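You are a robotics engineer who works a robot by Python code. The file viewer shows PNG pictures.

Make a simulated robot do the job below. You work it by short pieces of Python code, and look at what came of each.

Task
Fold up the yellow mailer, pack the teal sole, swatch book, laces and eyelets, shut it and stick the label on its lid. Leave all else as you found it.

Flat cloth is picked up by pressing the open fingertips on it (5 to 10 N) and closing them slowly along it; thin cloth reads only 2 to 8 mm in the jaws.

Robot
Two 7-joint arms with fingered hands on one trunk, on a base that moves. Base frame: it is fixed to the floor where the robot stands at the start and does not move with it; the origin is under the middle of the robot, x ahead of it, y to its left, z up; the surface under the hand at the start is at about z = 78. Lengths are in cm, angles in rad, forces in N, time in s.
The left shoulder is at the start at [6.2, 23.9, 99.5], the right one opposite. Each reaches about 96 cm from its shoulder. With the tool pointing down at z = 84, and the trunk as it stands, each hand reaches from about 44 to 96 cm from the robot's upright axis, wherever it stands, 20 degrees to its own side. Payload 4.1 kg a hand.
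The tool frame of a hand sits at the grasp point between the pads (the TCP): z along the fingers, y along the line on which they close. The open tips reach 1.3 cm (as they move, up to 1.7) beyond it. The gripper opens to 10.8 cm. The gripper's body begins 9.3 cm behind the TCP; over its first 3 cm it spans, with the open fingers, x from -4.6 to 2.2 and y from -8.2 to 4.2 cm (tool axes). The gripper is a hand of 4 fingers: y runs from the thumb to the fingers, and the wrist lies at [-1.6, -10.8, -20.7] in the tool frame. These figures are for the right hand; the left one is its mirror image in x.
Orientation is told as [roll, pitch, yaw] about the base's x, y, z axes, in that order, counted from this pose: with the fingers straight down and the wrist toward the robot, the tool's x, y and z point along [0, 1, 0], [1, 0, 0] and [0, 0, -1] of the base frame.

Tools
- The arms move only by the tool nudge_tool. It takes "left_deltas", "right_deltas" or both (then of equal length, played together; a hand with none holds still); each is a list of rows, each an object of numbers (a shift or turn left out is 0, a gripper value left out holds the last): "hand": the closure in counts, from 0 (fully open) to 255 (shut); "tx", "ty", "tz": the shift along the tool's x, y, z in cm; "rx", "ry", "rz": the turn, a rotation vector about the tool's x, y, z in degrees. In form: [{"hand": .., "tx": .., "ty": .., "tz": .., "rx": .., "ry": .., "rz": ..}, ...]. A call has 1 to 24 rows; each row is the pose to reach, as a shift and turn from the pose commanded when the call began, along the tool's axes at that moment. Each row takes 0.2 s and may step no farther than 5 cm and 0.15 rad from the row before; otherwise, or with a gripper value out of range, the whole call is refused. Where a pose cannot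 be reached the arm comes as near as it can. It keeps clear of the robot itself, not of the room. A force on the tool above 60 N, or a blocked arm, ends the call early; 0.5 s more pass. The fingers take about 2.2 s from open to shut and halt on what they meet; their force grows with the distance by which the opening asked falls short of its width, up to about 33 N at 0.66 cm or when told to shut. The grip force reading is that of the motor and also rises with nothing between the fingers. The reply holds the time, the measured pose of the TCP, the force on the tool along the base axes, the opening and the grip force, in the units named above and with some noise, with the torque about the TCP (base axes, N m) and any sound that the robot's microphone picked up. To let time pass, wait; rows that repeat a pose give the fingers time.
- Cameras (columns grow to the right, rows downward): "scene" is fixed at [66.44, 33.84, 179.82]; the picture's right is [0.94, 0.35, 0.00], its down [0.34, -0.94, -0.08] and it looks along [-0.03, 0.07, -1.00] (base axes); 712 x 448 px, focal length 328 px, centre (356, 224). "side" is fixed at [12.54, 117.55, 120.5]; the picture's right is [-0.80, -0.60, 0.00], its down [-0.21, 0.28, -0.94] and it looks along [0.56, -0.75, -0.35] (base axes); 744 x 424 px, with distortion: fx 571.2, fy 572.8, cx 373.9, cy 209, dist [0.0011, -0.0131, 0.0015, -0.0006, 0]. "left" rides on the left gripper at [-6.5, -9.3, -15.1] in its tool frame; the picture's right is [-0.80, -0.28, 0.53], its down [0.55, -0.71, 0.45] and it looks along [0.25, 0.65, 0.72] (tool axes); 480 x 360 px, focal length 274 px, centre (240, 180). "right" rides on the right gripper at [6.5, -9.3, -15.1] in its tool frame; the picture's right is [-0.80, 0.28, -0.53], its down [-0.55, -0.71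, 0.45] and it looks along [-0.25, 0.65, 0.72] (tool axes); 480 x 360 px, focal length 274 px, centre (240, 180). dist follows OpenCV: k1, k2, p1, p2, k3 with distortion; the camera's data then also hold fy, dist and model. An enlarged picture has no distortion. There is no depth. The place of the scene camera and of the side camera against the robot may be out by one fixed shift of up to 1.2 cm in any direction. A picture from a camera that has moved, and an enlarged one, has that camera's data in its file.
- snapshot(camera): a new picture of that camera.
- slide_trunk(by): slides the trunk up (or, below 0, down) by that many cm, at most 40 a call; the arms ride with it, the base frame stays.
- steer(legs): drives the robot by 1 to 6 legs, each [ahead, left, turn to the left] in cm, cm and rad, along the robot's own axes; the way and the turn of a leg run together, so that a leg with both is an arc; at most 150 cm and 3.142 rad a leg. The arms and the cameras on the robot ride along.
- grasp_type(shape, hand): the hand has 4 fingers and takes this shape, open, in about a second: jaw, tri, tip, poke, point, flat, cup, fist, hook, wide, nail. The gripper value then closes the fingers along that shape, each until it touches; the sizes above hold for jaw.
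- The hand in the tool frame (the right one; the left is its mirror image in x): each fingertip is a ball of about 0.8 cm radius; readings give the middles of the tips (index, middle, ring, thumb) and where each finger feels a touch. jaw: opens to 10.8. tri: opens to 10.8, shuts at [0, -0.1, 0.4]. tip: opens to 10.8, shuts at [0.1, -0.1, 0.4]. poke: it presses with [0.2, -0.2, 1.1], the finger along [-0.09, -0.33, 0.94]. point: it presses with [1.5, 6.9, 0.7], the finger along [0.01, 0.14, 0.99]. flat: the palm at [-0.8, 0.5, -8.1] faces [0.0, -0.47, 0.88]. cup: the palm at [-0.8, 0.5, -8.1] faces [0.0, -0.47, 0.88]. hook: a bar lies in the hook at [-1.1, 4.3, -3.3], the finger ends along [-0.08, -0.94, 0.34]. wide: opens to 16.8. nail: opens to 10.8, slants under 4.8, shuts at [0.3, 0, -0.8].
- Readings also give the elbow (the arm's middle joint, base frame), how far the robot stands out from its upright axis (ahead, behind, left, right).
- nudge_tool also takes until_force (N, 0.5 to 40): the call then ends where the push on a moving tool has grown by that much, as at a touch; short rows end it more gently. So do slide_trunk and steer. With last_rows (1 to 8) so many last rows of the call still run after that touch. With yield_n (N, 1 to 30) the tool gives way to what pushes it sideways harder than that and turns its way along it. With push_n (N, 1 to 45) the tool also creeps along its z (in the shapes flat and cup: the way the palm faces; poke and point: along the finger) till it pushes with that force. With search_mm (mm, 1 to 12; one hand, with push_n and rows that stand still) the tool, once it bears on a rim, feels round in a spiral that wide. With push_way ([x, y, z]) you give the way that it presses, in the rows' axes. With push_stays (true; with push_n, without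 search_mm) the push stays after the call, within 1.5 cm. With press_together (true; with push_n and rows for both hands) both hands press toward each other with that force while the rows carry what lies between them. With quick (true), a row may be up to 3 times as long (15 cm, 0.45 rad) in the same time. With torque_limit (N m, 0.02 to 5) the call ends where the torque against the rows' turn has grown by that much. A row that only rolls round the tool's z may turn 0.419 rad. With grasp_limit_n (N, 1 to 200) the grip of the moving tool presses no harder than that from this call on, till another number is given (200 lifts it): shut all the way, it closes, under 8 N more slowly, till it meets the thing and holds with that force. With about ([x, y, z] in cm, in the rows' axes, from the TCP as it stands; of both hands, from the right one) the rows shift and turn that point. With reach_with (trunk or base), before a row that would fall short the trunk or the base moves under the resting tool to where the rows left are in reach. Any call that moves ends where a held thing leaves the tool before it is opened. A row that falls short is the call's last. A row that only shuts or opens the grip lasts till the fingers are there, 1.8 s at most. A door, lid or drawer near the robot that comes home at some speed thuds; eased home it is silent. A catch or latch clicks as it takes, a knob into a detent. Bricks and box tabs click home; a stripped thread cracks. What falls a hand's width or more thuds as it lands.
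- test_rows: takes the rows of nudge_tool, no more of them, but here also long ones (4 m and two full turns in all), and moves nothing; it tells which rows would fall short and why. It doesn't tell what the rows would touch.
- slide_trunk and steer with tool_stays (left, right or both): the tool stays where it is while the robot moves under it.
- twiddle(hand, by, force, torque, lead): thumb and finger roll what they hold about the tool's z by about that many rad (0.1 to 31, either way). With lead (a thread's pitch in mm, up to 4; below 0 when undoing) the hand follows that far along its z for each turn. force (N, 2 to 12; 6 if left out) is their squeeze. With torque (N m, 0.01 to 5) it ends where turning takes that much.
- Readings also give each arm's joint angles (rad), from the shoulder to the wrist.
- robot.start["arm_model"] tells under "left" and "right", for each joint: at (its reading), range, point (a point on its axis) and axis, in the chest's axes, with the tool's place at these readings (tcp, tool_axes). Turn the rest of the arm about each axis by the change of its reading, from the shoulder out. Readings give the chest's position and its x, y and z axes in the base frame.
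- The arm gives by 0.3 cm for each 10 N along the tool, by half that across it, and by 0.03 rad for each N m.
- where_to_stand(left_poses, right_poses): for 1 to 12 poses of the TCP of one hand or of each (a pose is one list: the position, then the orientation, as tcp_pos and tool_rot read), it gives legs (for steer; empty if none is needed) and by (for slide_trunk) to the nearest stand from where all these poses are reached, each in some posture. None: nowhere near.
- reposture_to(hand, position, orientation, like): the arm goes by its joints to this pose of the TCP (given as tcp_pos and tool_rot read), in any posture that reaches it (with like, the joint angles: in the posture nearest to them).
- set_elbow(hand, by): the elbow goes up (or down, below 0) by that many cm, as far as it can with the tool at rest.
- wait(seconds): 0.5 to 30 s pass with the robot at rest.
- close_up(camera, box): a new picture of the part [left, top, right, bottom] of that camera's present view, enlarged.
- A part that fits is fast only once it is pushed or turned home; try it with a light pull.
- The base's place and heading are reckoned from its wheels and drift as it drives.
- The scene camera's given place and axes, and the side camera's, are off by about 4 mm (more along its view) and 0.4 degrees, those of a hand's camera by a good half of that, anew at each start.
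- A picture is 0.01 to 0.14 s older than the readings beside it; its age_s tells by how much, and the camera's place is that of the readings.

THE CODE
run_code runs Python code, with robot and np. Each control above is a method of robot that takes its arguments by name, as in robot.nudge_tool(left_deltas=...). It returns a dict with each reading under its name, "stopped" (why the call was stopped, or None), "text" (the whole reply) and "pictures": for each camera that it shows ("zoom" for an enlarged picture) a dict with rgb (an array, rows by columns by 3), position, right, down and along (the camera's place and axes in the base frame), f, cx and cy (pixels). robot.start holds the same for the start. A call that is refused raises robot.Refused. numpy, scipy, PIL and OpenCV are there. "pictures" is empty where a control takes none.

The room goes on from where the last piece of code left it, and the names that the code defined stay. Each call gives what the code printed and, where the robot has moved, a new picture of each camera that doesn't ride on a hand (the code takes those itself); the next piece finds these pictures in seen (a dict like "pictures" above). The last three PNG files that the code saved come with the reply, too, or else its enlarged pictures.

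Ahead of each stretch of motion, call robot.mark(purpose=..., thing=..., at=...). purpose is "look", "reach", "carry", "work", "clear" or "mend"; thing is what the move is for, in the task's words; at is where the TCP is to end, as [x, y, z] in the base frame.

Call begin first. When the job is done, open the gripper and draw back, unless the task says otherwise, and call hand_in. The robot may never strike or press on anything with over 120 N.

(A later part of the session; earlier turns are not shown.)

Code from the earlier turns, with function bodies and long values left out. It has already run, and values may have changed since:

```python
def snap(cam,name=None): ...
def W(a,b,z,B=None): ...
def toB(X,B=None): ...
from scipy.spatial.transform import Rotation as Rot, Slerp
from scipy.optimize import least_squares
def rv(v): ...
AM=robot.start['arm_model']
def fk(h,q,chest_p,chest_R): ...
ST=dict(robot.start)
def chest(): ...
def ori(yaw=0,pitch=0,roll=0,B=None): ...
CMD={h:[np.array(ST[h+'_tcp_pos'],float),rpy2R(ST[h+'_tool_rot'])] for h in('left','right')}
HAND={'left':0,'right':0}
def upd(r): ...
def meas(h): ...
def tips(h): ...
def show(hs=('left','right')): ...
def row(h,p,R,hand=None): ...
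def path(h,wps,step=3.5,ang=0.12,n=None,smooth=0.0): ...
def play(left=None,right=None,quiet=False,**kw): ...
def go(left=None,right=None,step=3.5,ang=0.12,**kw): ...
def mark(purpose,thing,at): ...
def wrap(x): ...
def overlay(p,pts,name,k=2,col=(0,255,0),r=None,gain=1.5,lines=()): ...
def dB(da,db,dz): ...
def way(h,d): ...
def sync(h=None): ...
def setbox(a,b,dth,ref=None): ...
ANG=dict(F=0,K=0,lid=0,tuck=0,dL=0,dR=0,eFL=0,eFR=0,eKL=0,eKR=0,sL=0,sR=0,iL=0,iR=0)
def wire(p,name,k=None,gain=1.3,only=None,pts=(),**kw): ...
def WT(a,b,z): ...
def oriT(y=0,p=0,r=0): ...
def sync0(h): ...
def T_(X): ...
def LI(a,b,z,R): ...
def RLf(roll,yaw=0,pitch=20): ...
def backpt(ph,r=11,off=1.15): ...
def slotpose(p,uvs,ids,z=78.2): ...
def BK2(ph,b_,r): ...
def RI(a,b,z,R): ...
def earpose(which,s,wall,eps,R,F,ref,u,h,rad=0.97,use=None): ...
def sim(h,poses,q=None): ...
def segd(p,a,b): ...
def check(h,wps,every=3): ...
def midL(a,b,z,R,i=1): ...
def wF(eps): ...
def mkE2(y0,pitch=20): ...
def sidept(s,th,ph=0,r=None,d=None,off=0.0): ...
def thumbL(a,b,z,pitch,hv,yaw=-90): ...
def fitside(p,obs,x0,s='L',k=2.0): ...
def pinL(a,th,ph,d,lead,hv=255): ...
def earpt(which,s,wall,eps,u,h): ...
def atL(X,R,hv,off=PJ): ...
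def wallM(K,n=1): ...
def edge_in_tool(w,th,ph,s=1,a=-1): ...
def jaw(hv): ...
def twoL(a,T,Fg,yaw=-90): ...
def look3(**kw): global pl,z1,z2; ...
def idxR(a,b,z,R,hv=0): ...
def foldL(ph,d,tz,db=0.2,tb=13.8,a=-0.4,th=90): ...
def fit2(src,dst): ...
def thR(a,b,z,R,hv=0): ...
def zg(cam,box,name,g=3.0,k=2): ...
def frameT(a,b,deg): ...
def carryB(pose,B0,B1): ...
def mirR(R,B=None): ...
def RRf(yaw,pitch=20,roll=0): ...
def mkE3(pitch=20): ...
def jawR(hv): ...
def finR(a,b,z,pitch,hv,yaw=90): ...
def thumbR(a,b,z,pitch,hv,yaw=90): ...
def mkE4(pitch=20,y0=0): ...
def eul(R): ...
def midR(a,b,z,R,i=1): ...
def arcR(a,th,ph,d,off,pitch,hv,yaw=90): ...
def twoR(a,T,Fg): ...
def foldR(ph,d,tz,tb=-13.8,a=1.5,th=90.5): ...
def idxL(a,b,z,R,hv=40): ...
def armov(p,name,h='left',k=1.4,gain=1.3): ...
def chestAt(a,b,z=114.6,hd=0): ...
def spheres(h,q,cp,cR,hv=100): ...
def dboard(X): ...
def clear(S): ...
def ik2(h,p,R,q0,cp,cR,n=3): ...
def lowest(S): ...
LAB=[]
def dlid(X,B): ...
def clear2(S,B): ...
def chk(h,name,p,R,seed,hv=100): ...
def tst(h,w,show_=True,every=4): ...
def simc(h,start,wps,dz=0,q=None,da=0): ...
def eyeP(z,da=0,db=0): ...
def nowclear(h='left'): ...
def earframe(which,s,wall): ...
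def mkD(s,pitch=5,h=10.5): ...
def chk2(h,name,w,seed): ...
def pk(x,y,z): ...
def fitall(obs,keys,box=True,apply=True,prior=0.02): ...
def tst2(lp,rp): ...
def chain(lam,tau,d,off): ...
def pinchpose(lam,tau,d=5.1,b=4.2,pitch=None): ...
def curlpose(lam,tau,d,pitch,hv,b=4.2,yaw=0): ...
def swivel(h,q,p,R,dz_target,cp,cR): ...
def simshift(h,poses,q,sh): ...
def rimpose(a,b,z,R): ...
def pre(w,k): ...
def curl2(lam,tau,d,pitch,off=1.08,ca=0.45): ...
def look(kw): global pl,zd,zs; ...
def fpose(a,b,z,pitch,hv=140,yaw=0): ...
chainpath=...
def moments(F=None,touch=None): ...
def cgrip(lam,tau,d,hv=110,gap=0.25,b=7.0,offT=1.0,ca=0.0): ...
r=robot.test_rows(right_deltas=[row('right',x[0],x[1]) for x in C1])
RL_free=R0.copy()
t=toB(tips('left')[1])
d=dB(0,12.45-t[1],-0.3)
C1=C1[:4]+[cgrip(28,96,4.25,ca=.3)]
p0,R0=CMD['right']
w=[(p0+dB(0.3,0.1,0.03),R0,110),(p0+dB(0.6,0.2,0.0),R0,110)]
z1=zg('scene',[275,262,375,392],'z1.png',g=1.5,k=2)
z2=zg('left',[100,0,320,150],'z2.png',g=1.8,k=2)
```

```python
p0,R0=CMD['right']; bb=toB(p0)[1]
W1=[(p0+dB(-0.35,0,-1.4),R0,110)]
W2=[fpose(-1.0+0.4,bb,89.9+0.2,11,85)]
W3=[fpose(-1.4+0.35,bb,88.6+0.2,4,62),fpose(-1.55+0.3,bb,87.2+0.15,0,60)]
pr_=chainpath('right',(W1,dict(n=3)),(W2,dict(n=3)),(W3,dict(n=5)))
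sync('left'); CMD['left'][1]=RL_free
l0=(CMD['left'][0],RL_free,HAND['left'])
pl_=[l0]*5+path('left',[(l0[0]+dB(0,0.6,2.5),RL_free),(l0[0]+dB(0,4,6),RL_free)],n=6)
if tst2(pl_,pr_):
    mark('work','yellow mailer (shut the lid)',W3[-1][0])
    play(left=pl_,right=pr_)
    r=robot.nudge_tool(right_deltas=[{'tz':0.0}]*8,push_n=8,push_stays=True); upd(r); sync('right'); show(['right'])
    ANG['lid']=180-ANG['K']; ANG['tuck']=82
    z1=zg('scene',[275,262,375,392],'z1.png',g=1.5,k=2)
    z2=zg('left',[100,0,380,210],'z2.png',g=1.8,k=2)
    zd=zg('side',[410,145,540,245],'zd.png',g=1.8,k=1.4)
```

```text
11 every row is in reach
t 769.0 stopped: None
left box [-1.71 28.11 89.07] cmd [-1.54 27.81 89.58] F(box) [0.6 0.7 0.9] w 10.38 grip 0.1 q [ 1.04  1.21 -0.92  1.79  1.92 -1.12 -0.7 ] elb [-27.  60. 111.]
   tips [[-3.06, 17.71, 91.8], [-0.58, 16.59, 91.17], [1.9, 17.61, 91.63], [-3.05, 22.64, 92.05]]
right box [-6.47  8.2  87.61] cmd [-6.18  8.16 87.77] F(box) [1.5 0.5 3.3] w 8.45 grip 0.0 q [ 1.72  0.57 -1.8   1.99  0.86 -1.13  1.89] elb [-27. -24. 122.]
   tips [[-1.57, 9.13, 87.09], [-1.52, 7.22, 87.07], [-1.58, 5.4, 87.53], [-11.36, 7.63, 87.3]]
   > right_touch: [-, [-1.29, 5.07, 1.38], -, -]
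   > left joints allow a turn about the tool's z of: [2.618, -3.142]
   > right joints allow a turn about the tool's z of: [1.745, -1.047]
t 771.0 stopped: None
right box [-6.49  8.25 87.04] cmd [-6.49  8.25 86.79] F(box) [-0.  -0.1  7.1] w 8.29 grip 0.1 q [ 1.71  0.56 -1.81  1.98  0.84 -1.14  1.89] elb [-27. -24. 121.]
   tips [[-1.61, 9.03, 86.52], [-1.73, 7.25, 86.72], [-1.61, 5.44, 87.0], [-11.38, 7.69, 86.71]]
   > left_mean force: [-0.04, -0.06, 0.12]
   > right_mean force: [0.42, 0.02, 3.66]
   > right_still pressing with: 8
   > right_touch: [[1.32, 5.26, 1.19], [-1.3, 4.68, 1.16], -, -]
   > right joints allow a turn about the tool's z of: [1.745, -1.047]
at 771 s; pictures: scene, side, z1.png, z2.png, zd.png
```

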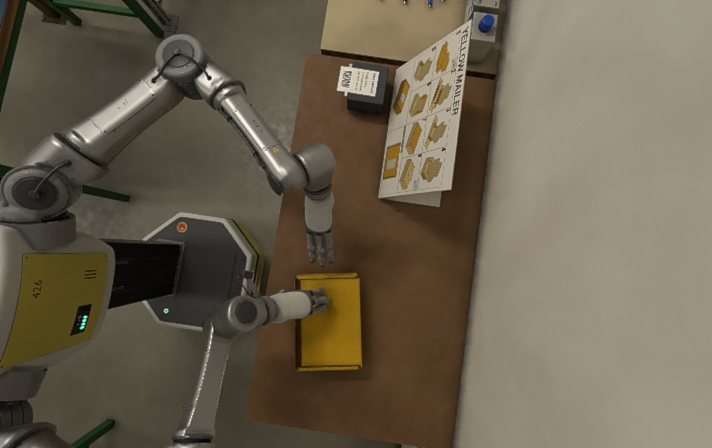

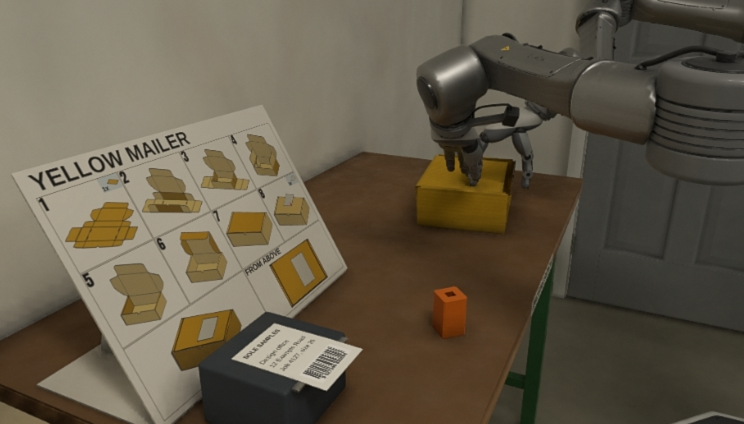

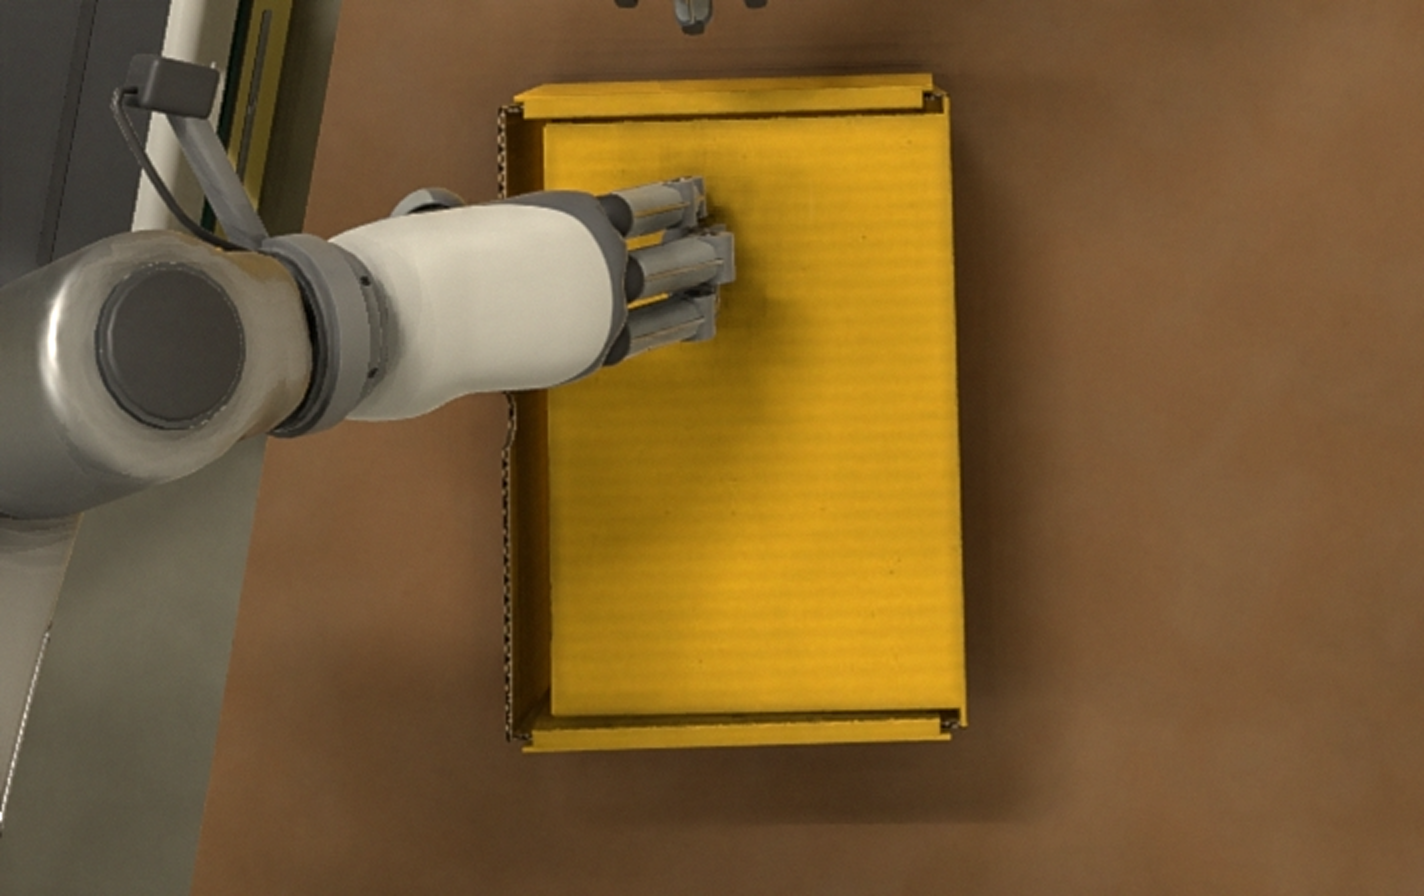

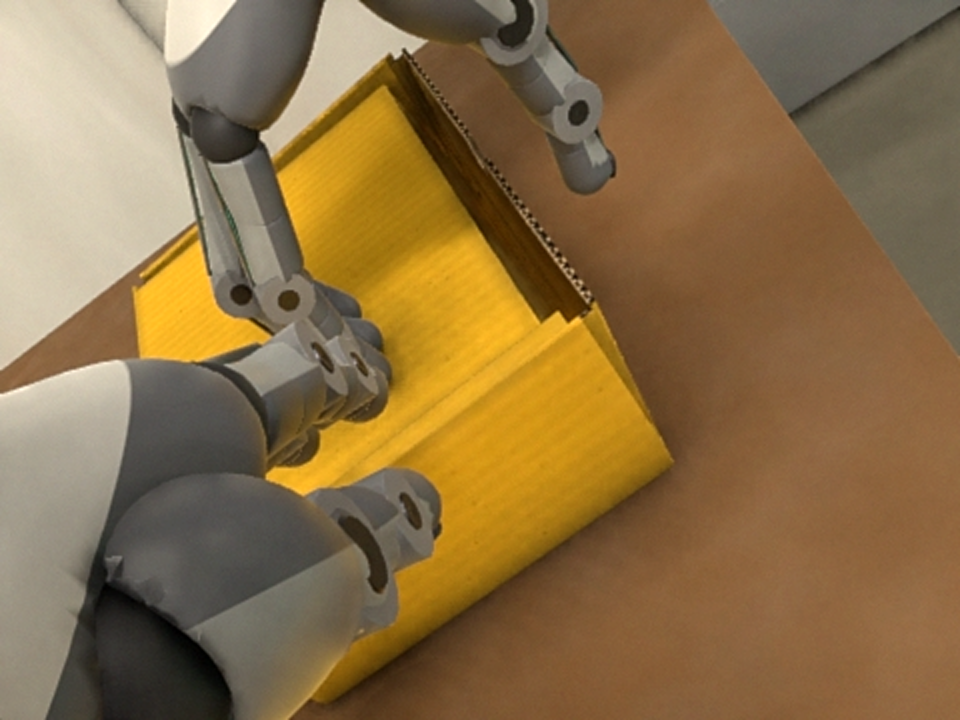

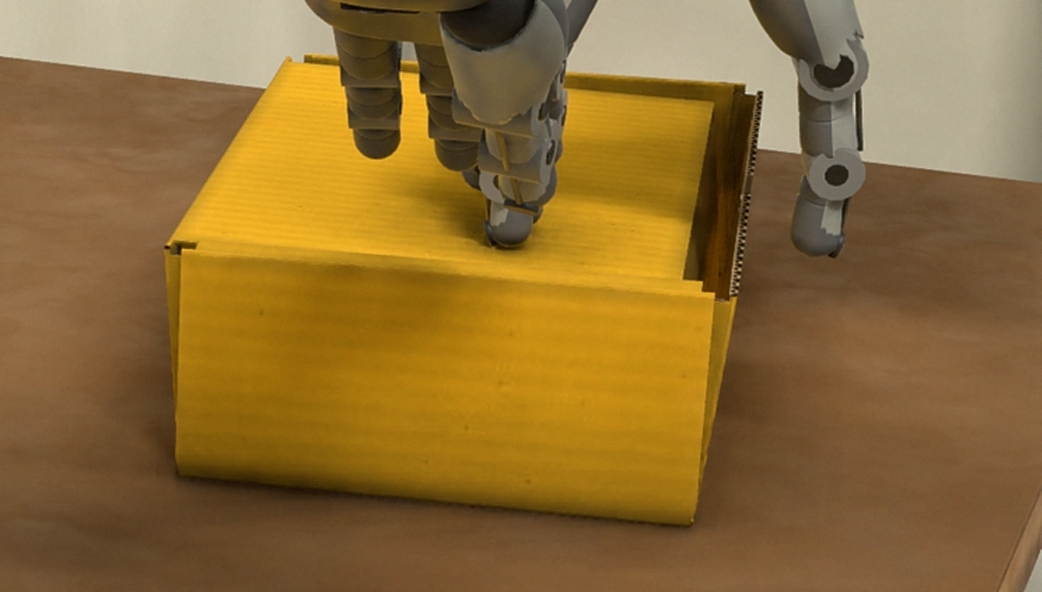

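```python
p0,R0=CMD['right']
w=[(p0+dB(0,0,z),R0,HAND['right']) for z in(0.15,0.35,0.6,0.9,1.3,1.8,2.3)]
mark('clear','yellow mailer (check that the lid holds)',w[-1][0])
play(right=w)
za=zg('side',[410,145,540,245],'za.png',g=1.8,k=1.4)
z2=zg('left',[100,0,380,210],'z2.png',g=1.8,k=2)
```

```text
t 772.6 stopped: None
right box [-6.36  8.09 88.91] cmd [-6.49  8.25 89.09] F(box) [-0.3  0.8  0.3] w 8.39 grip 0.0 q [ 1.74  0.58 -1.78  1.99  0.9  -1.14  1.86] elb [-27. -24. 122.]
   tips [[-1.49, 8.87, 88.33], [-1.46, 6.99, 88.46], [-1.48, 5.29, 88.8], [-11.26, 7.52, 88.64]]
   > right joints allow a turn about the tool's z of: [1.745, -0.873]
at 773 s; pictures: scene, side, za.png, z2.png
```

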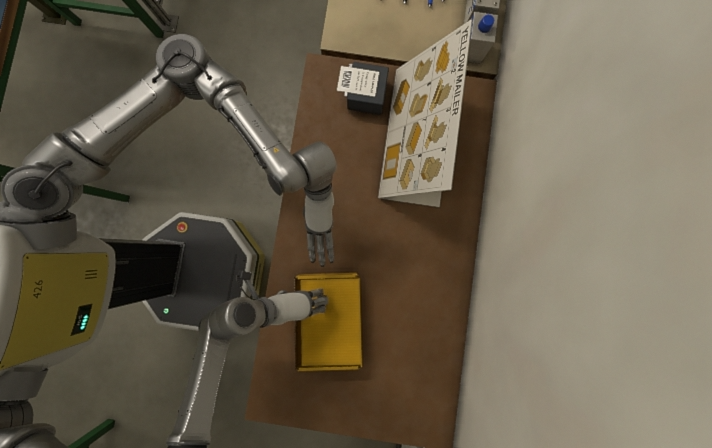

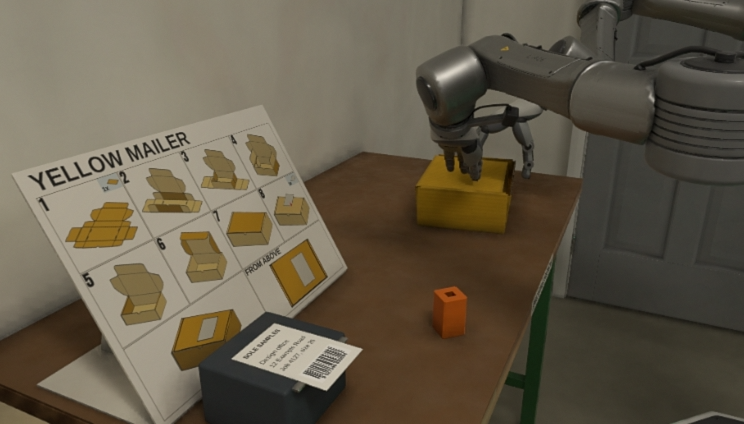

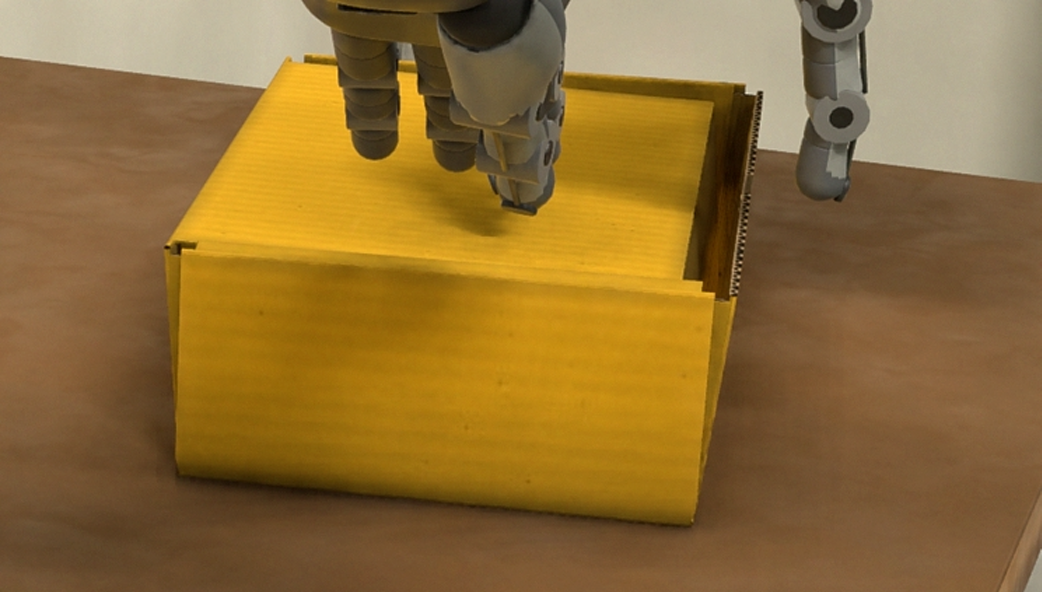

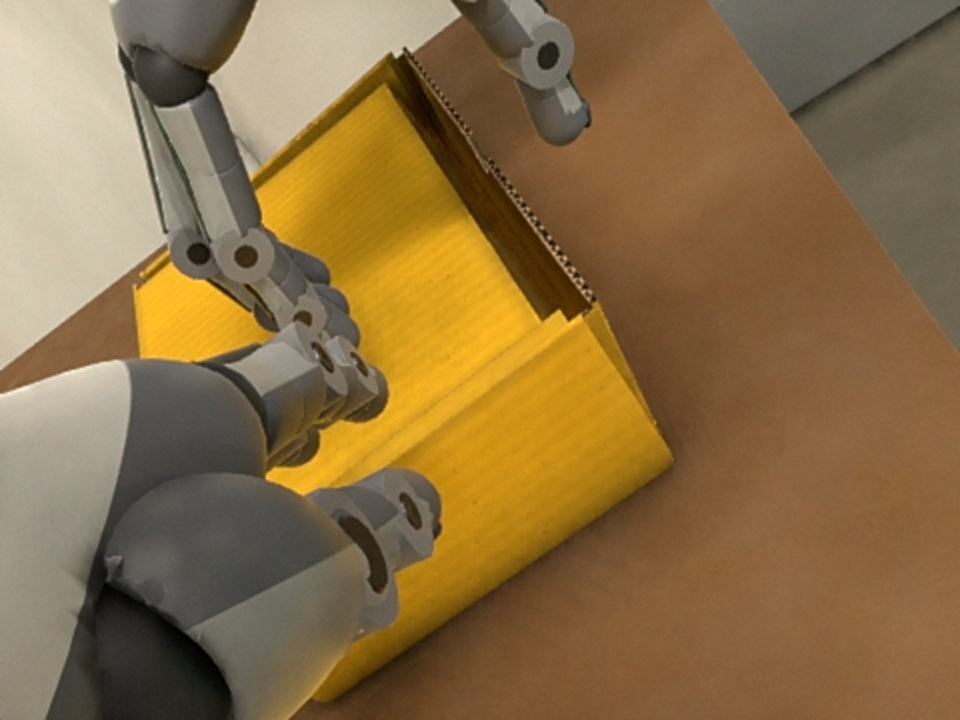

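```python
zb=zg('side',[150,150,370,390],'zb.png',g=1.5,k=1.6)
zl=zg('side',[220,305,370,405],'zl.png',g=1.4,k=1.6)
zt=zg('scene',[325,55,400,120],'zt.png',g=1.3,k=1.6)
print([np.round(T_(x),2).tolist() for x in LAB])
```

```text
[[-4.36, 64.94, 85.83], [-4.43, 57.38, 85.77], [6.93, 57.16, 85.82], [7.02, 64.71, 85.88], [-1.93, 66.05, 85.81], [-2.03, 56.18, 85.77]]
at 773 s; pictures: zb.png, zl.png, zt.png
```

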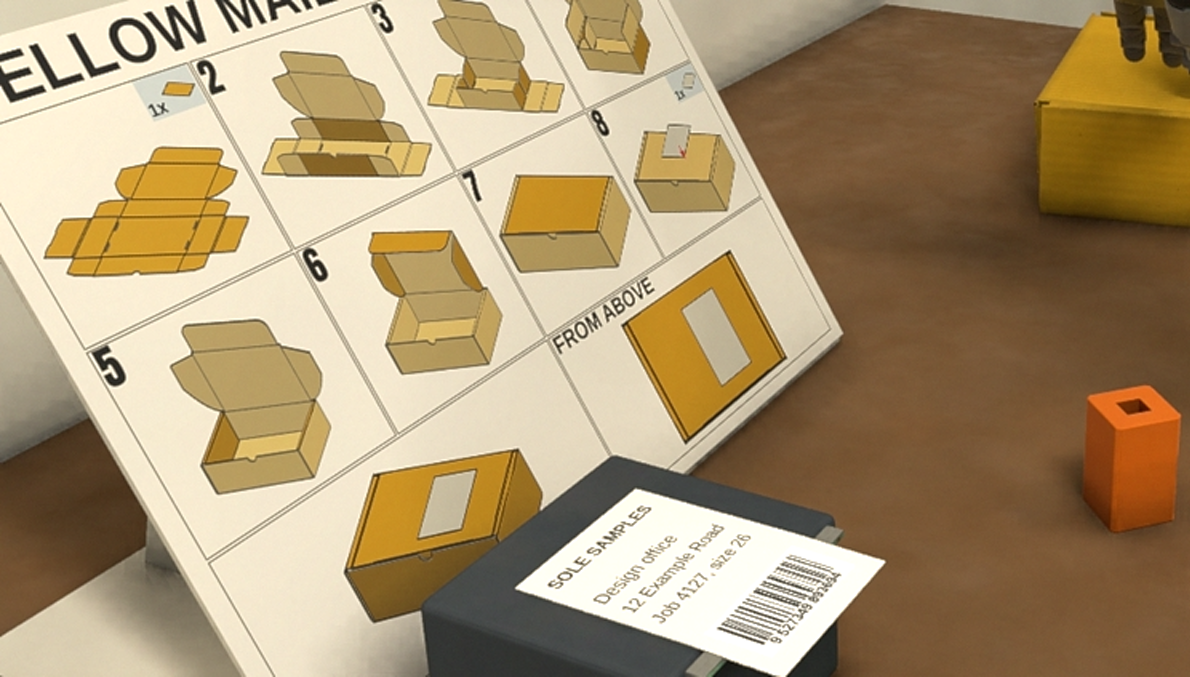

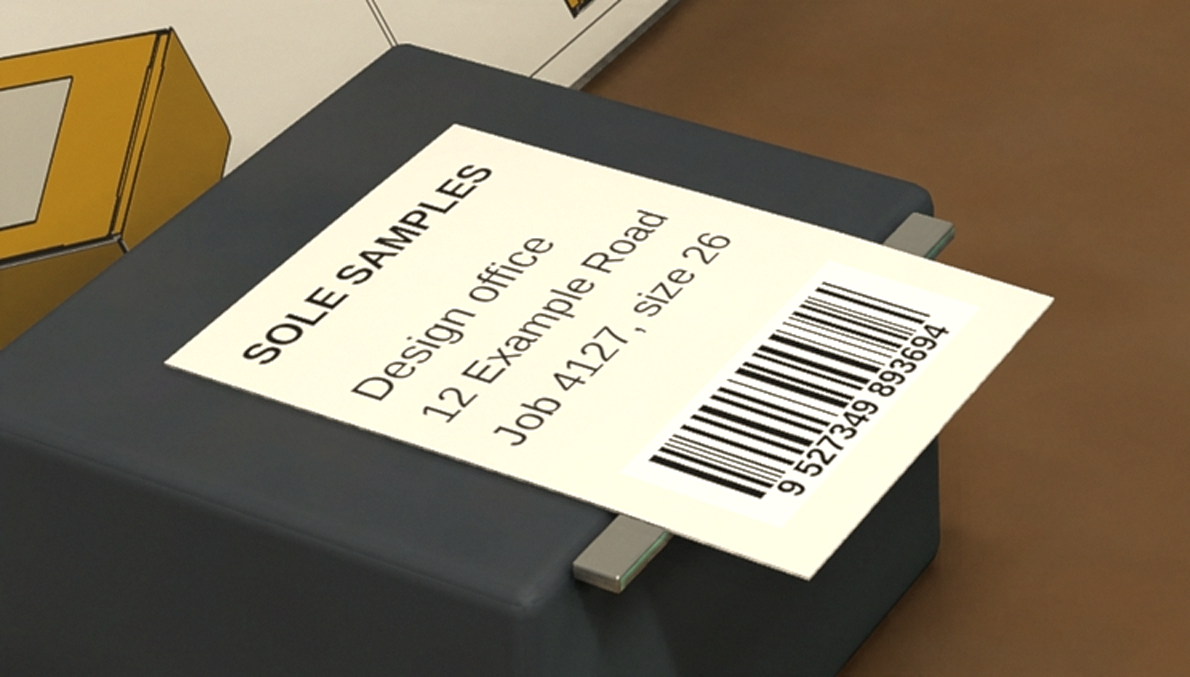

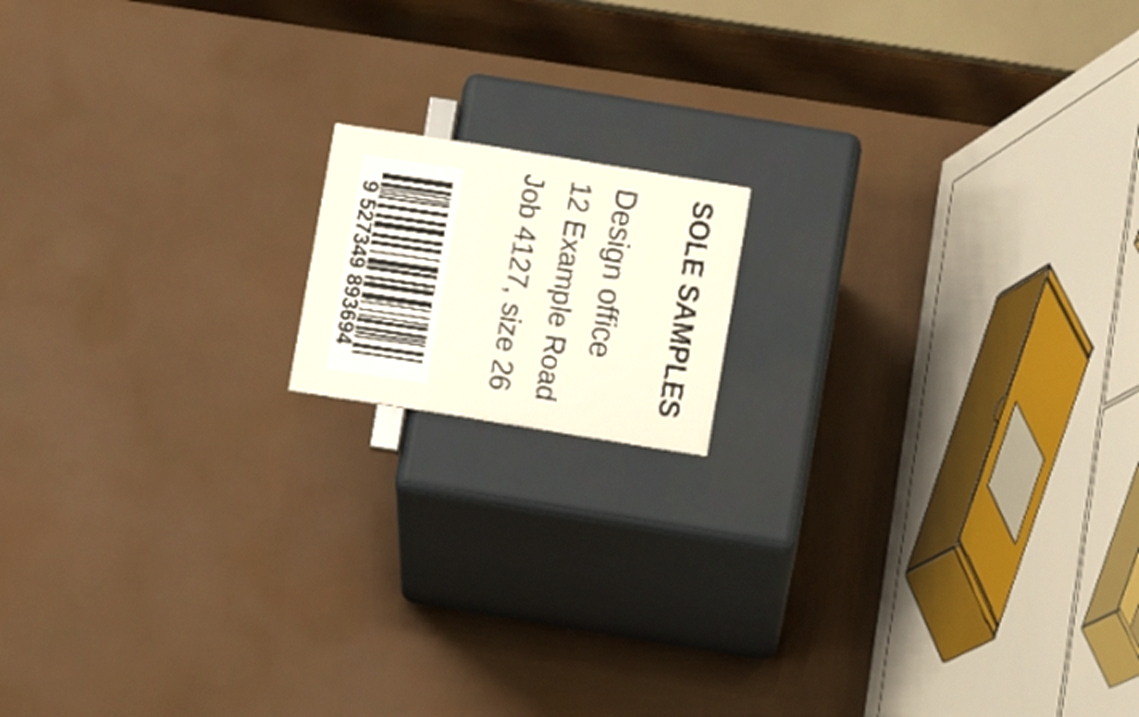

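```python
cp,cR=chest(); rgL=np.array(AM['left']['range']); print(np.round(rgL,2).tolist())
qn=np.array(ST['left_joint angles'])
def dtable(S):
    o=(99,'')
    for X,r,n in S:
        x=T_(X); d=np.linalg.norm([max(-17-x[0],0),max(x[1]-72,0),max(x[2]-77.95,73-x[2],0)])-r
        if d<o[0]: o=(round(float(d),1),n)
    return o
for dz in(0,-10,-18):
    for nm,p,R in[('pick80',WT(-3.5,61.1,85.8),oriT(0,80)),('pick72',WT(-3.5,61.1,85.8),oriT(0,72)),('place',W(-3.4,0,88.8),ori(0,74))]:
        out=[]
        for seed in([0.2,1.6,-1.2,1.6,1.6,1.3,0],[0.6,1.0,-1.2,1.8,1.84,1.4,-1.54],[0.6,1.0,-1.2,1.8,-1.3,-1.4,1.6],[0.2,0.6,-0.6,1.6,1.6,1.3,0]):
            q,e,m=ik2('left',p,R,seed,cp+[0,0,dz],cR); pts=fk('left',q,cp+[0,0,dz],cR)[2]
            print(dz,nm,np.round(q,2),'e',round(e,2),'m',round(m,2),'elb',np.round(T_(pts[3]),0),dtable(spheres('left',q,cp+[0,0,dz],cR,200)))
```

```text
[[-1.15, 2.97], [-0.4, 2.57], [-2.57, 2.57], [0.03, 2.51], [-2.86, 2.86], [-2.01, 2.01], [-3.0, 3.0]]
0 pick80 [ 0.39  1.3  -1.16  1.17  1.53  1.28  0.1 ] e 0.0 m 0.73 elb [-48.  50. 102.] (1.8, 'cam')
0 pick80 [ 0.47  1.32 -1.3   1.17  1.6   1.33  0.1 ] e 0.0 m 0.68 elb [-47.  50. 103.] (1.8, 'cam')
0 pick80 [ 0.13  1.3  -0.7   1.18 -1.57 -1.01  2.99] e 7.34 m 0.01 elb [-53.  51. 101.] (0.9, 'cam')
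0 pick80 [ 0.2   1.21 -0.76  1.15  1.29  1.11  0.13] e 0.0 m 0.9 elb [-51.  49.  98.] (1.8, 'cam')
0 pick72 [ 0.4   1.4  -1.18  1.29  1.58  1.13  0.06] e 0.0 m 0.87 elb [-49.  51. 105.] (3.4, 'hand')
0 pick72 [ 0.49  1.42 -1.33  1.3   1.64  1.19  0.07] e 0.0 m 0.82 elb [-48.  51. 106.] (3.4, 'hand')
0 pick72 [ 0.08  1.34 -0.61  1.23 -1.57 -0.85  2.99] e 6.67 m 0.01 elb [-54.  51. 102.] (2.9, 'cam')
0 pick72 [ 0.16  1.3  -0.74  1.28  1.35  0.95  0.09] e 0.0 m 1.05 elb [-53.  51. 101.] (3.4, 'hand')
0 place [ 0.63  0.28 -1.05  1.9   1.93  1.45 -1.84] e 0.0 m 0.56 elb [-34.  20.  83.] (2.8, 'wrist')
0 place [ 0.6   0.27 -1.03  1.9   1.92  1.43 -1.84] e 0.0 m 0.58 elb [-35.  20.  82.] (2.8, 'wrist')
0 place [ 0.62  0.24 -1.14  1.5  -1.3  -1.42  1.69] e 0.0 m 0.59 elb [-34.  19.  82.] (0.0, 'link')
0 place [ 0.52  0.22 -0.94  1.9   1.86  1.31 -1.88] e 0.0 m 0.61 elb [-37.  18.  80.] (2.8, 'wrist')
-10 pick80 [ 0.4   1.53 -1.09  1.44  1.63  1.18  0.03] e 0.0 m 0.82 elb [-51.  52. 100.] (1.8, 'cam')
-10 pick80 [ 0.5   1.55 -1.25  1.44  1.68  1.23  0.03] e 0.0 m 0.78 elb [-50.  52. 101.] (1.8, 'cam')
-10 pick80 [-0.01  1.38 -0.39  1.33 -1.57 -0.84  2.99] e 6.38 m 0.01 elb [-56.  52.  94.] (0.4, 'cam')
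-10 pick80 [ 0.1   1.41 -0.6   1.42  1.44  0.98  0.04] e 0.0 m 1.02 elb [-54.  52.  95.] (1.8, 'cam')
-10 pick72 [ 0.41  1.62 -1.1   1.52  1.67  1.04  0.02] e 0.0 m 0.95 elb [-52.  52. 103.] (3.4, 'hand')
-10 pick72 [ 0.52  1.63 -1.26  1.52  1.7   1.08  0.03] e 0.0 m 0.93 elb [-51.  52. 104.] (3.4, 'hand')
-10 pick72 [-0.08  1.4  -0.26  1.37 -1.57 -0.65  2.99] e 5.86 m 0.01 elb [-57.  52.  95.] (2.6, 'cam')
-10 pick72 [ 0.08  1.51 -0.6   1.51  1.52  0.86  0.02] e 0.0 m 1.01 elb [-55.  53.  98.] (3.4, 'hand')
-10 place [ 0.73  0.29 -0.94  2.07  2.09  1.49 -2.06] e 0.0 m 0.44 elb [-31.  20.  76.] (2.9, 'wrist')
-10 place [ 0.7   0.28 -0.91  2.07  2.07  1.45 -2.08] e 0.0 m 0.44 elb [-31.  19.  75.] (2.9, 'wrist')
-10 place [ 0.71  0.25 -1.06  1.7  -1.17 -1.43  1.44] e 0.0 m 0.58 elb [-31.  18.  75.] (-0.3, 'link')
-10 place [ 0.67  0.25 -0.88  2.07  2.06  1.41 -2.09] e 0.0 m 0.44 elb [-32.  19.  74.] (2.9, 'wrist')
-18 pick80 [ 0.42  1.69 -1.04  1.57  1.71  1.1   0.02] e 0.0 m 0.88 elb [-53.  52.  98.] (1.8, 'cam')
-18 pick80 [ 0.55  1.7  -1.2   1.57  1.74  1.14  0.03] e 0.0 m 0.86 elb [-52.  52.  99.] (1.8, 'cam')
-18 pick80 [-0.12  1.4  -0.1   1.41 -1.57 -0.66  2.99] e 5.83 m 0.01 elb [-58.  52.  87.] (0.4, 'cam')
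-18 pick80 [ 0.06  1.58 -0.52  1.56  1.58  0.93  0.01] e 0.0 m 0.96 elb [-55.  53.  93.] (1.8, 'cam')
-18 pick72 [ 0.43  1.76 -1.04  1.62  1.74  0.95  0.03] e 0.0 m 0.8 elb [-54.  52. 100.] (3.4, 'hand')
-18 pick72 [ 0.57  1.77 -1.21  1.63  1.76  0.98  0.04] e 0.0 m 0.79 elb [-53.  52. 101.] (3.4, 'hand')
-18 pick72 [-0.17  1.41  0.02  1.44 -1.57 -0.46  2.99] e 5.38 m 0.01 elb [-59.  52.  88.] (2.7, 'cam')
-18 pick72 [ 0.06  1.69 -0.56  1.61  1.67  0.84  0.01] e 0.0 m 0.87 elb [-56.  53.  97.] (3.4, 'hand')
-18 place [ 0.83  0.28 -0.82  2.15  2.22  1.52 -2.22] e 0.0 m 0.36 elb [-28.  19.  71.] (2.8, 'fore')
-18 place [ 0.8   0.26 -0.79  2.15  2.2   1.48 -2.25] e 0.0 m 0.36 elb [-28.  18.  70.] (3.0, 'wrist')
-18 place [ 0.81  0.23 -0.99  1.8  -1.06 -1.46  1.26] e 0.0 m 0.55 elb [-29.  17.  70.] (-0.4, 'link')
-18 place [ 0.79  0.25 -0.79  2.15  2.2   1.47 -2.25] e 0.0 m 0.36 elb [-29.  18.  70.] (3.0, 'wrist')
at 773 s; pictures: none, as the robot has not moved
```

```python
def dbox(x,lo,hi): return np.linalg.norm(np.maximum(np.maximum(np.array(lo)-x,x-np.array(hi)),0))
def room(S):
    o=clear(S); o['table']=dtable(S)
    for k,lo,hi in(('block',(-10.3,36.6,77),(-6.3,40.6,83.9)),('printer',(-2,55.3,77),(10,67,85.8)),('label',(-4.4,57.2,85.7),(7,65,85.9))):
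        o[k]=min((round(float(dbox(T_(X),lo,hi)-r),1),n) for X,r,n in S)
    o['box']=min((round(float(dbox(toB(X),(-9.2,-13,77),(9.4,13,86))-r),1),n) for X,r,n in S)
    return o
def worst(Ss):
    cl=[room(S) for S in Ss]; return {k:min(c[k] for c in cl) for k in cl[0]}
Rpick=oriT(0,78)
for pre_ in[(-11,61.1,91),(-12,60,93)]:
    q1,e,m=ik2('left',WT(*pre_),Rpick,[0.45,1.35,-1.15,1.35,1.6,1.28,0.1],cp,cR); print(np.round(q1,2),e)
    qs=[qn+(q1-qn)*t for t in np.linspace(0,1,21)]
    print([np.round(T_(fk('left',q,cp,cR)[0]),0).tolist() for q in qs[::2]])
    print(worst([spheres('left',q,cp,cR,0) for q in qs]))
wR=[(CMD['right'][0]+dB(1,-2,4),ori(0,-3),120),(W(5.3,-9,95),ori(0,-16),235)]
tst('right',wR+[(W(5.3,0,87.6),ori(0,-18),235)])
```

```text
[ 0.27  1.59 -1.18  1.53  1.64  1.36  0.01] 0.00010098644407396816
[[-4.0, 18.0, 90.0], [-1.0, 20.0, 87.0], [2.0, 23.0, 85.0], [4.0, 27.0, 83.0], [5.0, 32.0, 82.0], [5.0, 38.0, 82.0], [4.0, 44.0, 82.0], [2.0, 49.0, 84.0], [-2.0, 54.0, 85.0], [-6.0, 58.0, 88.0], [-11.0, 61.0, 91.0]]
{'board': (4.0, 'tip'), 'wall': (33.0, 'fing'), 'table': (-0.8, 'tip'), 'block': (1.8, 'hand'), 'printer': (1.5, 'tip'), 'label': (3.0, 'hand'), 'box': (8.5, 'tip')}
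[ 0.26  1.66 -1.19  1.64  1.68  1.38 -0.02] 0.00012186754073452549
[[-4.0, 18.0, 90.0], [-1.0, 20.0, 87.0], [1.0, 23.0, 85.0], [3.0, 27.0, 84.0], [4.0, 32.0, 83.0], [4.0, 37.0, 83.0], [3.0, 43.0, 83.0], [0.0, 48.0, 85.0], [-3.0, 53.0, 87.0], [-7.0, 57.0, 90.0], [-12.0, 60.0, 93.0]]
{'board': (5.2, 'tip'), 'wall': (34.0, 'fing'), 'table': (0.2, 'tip'), 'block': (1.0, 'hand'), 'printer': (2.9, 'tip'), 'label': (3.3, 'tip'), 'box': (8.5, 'tip')}
every row is in reach
    [[2.0, 1.0, -1.1, 1.8], [1.9, 1.2, -1.0, 1.5], [1.6, 1.4, -1.0, 1.2], [1.4, 1.6, -1.0, 0.9], [1.3, 1.6, -1.0, 1.0], [1.3, 1.6, -1.0, 1.0]] err 0.03 {'board': (33.0, 'fing'), 'wall': (26.4, 'fing'), 'lid': (-3.0, 'hand')}
at 773 s; pictures: scene, side
```

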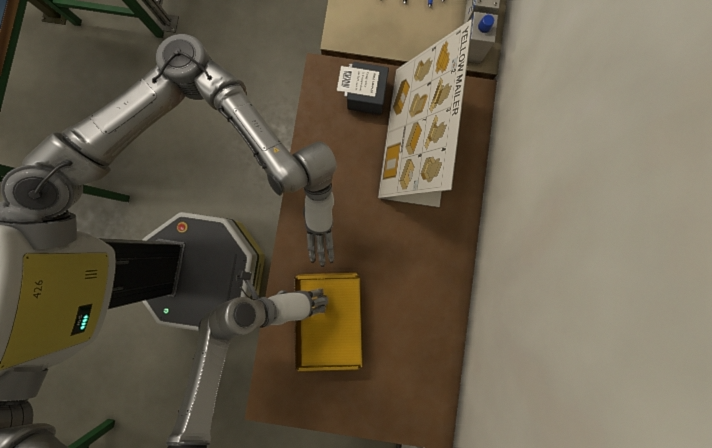

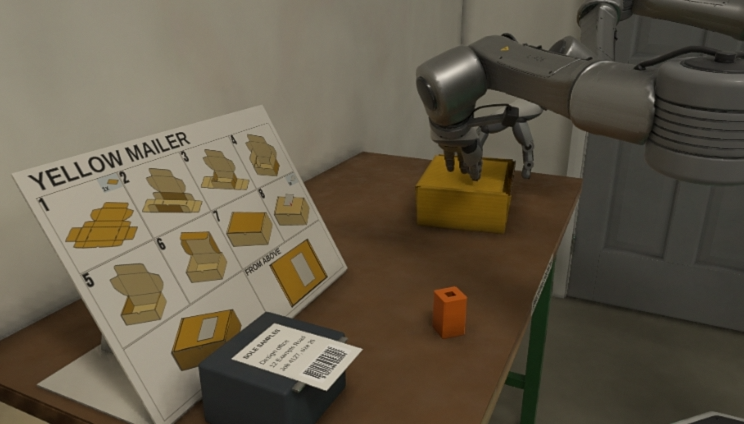

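```python
pre_p=WT(-10.5,61.1,87.5)
q1,e,m=ik2('left',pre_p,Rpick,[0.45,1.35,-1.15,1.35,1.6,1.28,0.1],cp,cR); print(np.round(q1,2),e)
sync0('left'); p0=CMD['left'][0]; a0=T_(p0); print(a0)
ctrl=np.array([a0,[-8,26,103],[-16,58,102],[-10.5,61.1,87.5]])
bez=lambda t:((1-t)**3*ctrl[0]+3*(1-t)**2*t*ctrl[1]+3*(1-t)*t*t*ctrl[2]+t**3*ctrl[3])
def jpath(h,qa,qb,posf,N):
    out=[]; e0=CMD[h][0]-fk(h,qa,cp,cR)[0]; dR0=Rot.from_matrix(CMD[h][1]@fk(h,qa,cp,cR)[1].T).as_rotvec()
    for t in np.linspace(0,1,N+1)[1:]:
        ql=qa+(qb-qa)*t; P=posf(t)
        s=least_squares(lambda x:np.r_[fk(h,np.r_[x,ql[4:]],cp,cR)[0]-P,0.3*(x-ql[:4])],ql[:4]); q=np.r_[s.x,ql[4:]]
        out.append((P,rv(dR0*(1-t))@fk(h,q,cp,cR)[1],q))
    return out
JP=jpath('left',qn,q1,lambda t:WT(*bez(t)),22)
Rs=[CMD['left'][1]]+[x[1] for x in JP]; Ps=[p0]+[x[0] for x in JP]
print('max step',max(np.linalg.norm(Ps[i+1]-Ps[i]) for i in range(len(JP))),max(Rot.from_matrix(Rs[i].T@Rs[i+1]).magnitude() for i in range(len(JP))))
print(worst([spheres('left',x[2],cp,cR,min(190,i*20)) for i,x in enumerate(JP)]))
S=sim('left',JP)
for s,x in list(zip(S,JP))[::2]+[(S[-1],JP[-1])]: print(np.round(s[0],2),round(s[2],2),np.round(x[2],2))
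r=robot.test_rows(left_deltas=[row('left',x[0],x[1]) for x in JP]+[row('left',WT(-3.5,61.1,85.8),Rpick)]); print(r['text'])
```

```text
[ 0.26  1.49 -1.17  1.44  1.6   1.36  0.03] 0.00010254752201421165
[-3.65 17.72 89.03]
max step 2.656400667412219 0.12688467896989686
{'board': (20.6, 'tip'), 'wall': (43.6, 'fing'), 'table': (4.4, 'hand'), 'block': (12.0, 'tip'), 'printer': (7.7, 'tip'), 'label': (5.4, 'tip'), 'box': (10.4, 'tip')}
[ 0.99  1.29 -0.89  1.87  1.9  -1.03 -0.67] 0.0 [ 1.01  1.3  -0.91  1.87  1.9  -1.01 -0.67]
[ 0.9   1.47 -0.83  2.02  1.86 -0.82 -0.59] 0.0 [ 0.96  1.49 -0.9   2.03  1.87 -0.78 -0.6 ]
[ 0.79  1.65 -0.79  2.13  1.83 -0.59 -0.53] 0.0 [ 0.89  1.68 -0.91  2.13  1.85 -0.56 -0.54]
[ 0.68  1.83 -0.79  2.18  1.82 -0.35 -0.47] 0.0 [ 0.82  1.84 -0.94  2.19  1.82 -0.33 -0.47]
[ 0.6   1.98 -0.85  2.2   1.85 -0.1  -0.45] 0.0 [ 0.74  1.98 -1.    2.21  1.79 -0.11 -0.4 ]
[ 0.86  2.05 -1.23  2.2   1.82  0.07 -0.41] 0.03 [ 0.66  2.06 -1.07  2.2   1.76  0.12 -0.34]
[ 0.85  2.08 -1.38  2.15  1.71  0.29 -0.29] 0.0 [ 0.57  2.09 -1.13  2.15  1.73  0.35 -0.27]
[ 0.81  2.06 -1.48  2.07  1.67  0.51 -0.22] 0.0 [ 0.47  2.07 -1.17  2.06  1.7   0.57 -0.21]
[ 0.76  1.98 -1.57  1.95  1.64  0.77 -0.14] 0.0 [ 0.37  1.99 -1.19  1.95  1.67  0.8  -0.14]
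[ 0.7   1.84 -1.64  1.79  1.65  1.06 -0.07] 0.0 [ 0.28  1.84 -1.18  1.79  1.65  1.02 -0.07]
[ 0.62  1.64 -1.66  1.58  1.71  1.38  0.  ] 0.0 [ 0.24  1.62 -1.16  1.57  1.62  1.25 -0.01]
[ 0.58  1.51 -1.65  1.44  1.74  1.52  0.04] 0.0 [ 0.26  1.49 -1.17  1.44  1.6   1.36  0.03]
every row is in reach
left fingertips at the last pose, as now bent (base frame): [[44.6, 79.7, 96.8], [44.9, 82.2, 97.7], [43.7, 84.5, 96.8], [43.3, 79.3, 91.9]]
at 773 s; pictures: scene, side
```

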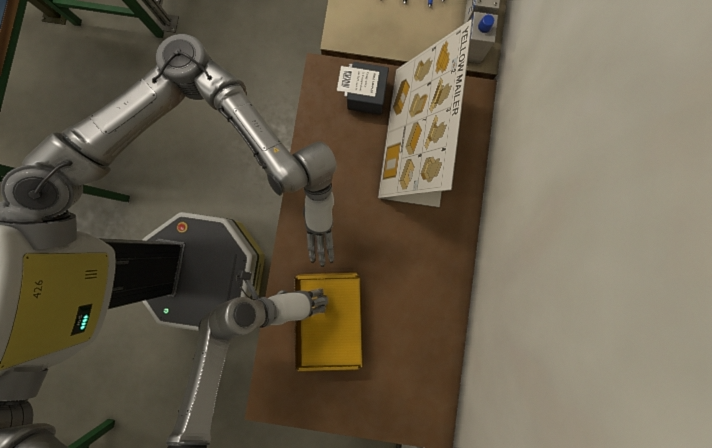

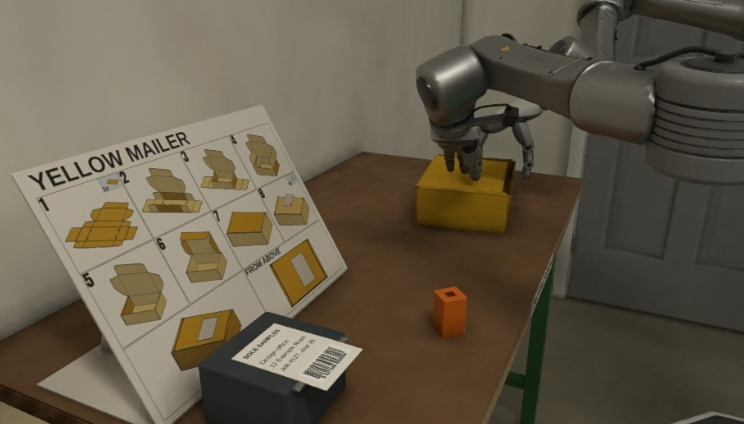

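```python
mark('reach','label',pre_p)
r=robot.grasp_type(shape='jaw',hand='left'); upd(r); HAND['left']=0; 
print(np.round(meas('left')[0]-CMD['left'][0],2))
N=len(JP)
pl_=[(x[0],x[1],min(185,(i+1)*185/16)) for i,x in enumerate(JP)]
pr_=path('right',wR,n=12)
play(left=pl_,right=pr_)
print(np.round(T_(tips('left')),2),T_(meas('left')[0]))
pl=snap('left'); overlay(pl,list(tips('left')),'l.png',lines=[np.array(LAB[:4]+LAB[:1]),np.array(LAB[4:6])],gain=1.2)
zl=zg('side',[250,290,450,420],'zl.png',g=1.4,k=1.4); overlay(zl,list(tips('left')),'zl.png',k=1.4,lines=[np.array(LAB[:4]+LAB[:1]),np.array(LAB[4:6])],gain=1.3,r=0.8)
zt=zg('scene',[300,50,400,115],'zt.png',g=1.3,k=1.6); overlay(zt,list(tips('left')),'zt.png',k=1.4,lines=[np.array(LAB[:4]+LAB[:1]),np.array(LAB[4:6])],gain=1.2,r=0.8)
```

```text
[0.08 0.   0.19]
t 779.0 stopped: None
left box [-0.97 72.18 87.71] cmd [-0.9  72.04 87.5 ] F(box) [-1.   0.7  0.1] w 2.91 grip 0.1 q [ 0.51  1.53 -1.54  1.47  1.71  1.48  0.03] elb [-42.  70. 110.]
   tips [[-0.26, 71.2, 89.87], [0.09, 73.03, 89.78], [0.01, 74.78, 89.95], [-1.1, 72.35, 85.44]]
right box [ 5.6  -9.22 94.78] cmd [ 5.3 -9.  95. ] F(box) [0.2 0.  0.2] w 0.73 grip 0.0 q [ 1.75  0.7  -1.69  1.39  1.63 -1.06  0.9 ] elb [-29. -28. 124.]
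   tips [[6.53, -8.44, 94.07], [6.65, -10.19, 94.02], [6.69, -11.93, 94.36], [4.23, -9.25, 94.85]]
   > left joints allow a turn about the tool's z of: [6.283, -1.571]
   > right joints allow a turn about the tool's z of: [1.396, -1.222]
[[ -9.72  60.39  89.87]
 [ -9.7   62.25  89.78]
 [-10.08  63.96  89.95]
 [-10.74  61.38  85.44]] [-10.59  61.23  87.71]
at 779 s; pictures: scene, side, l.png, zl.png, zt.png
```

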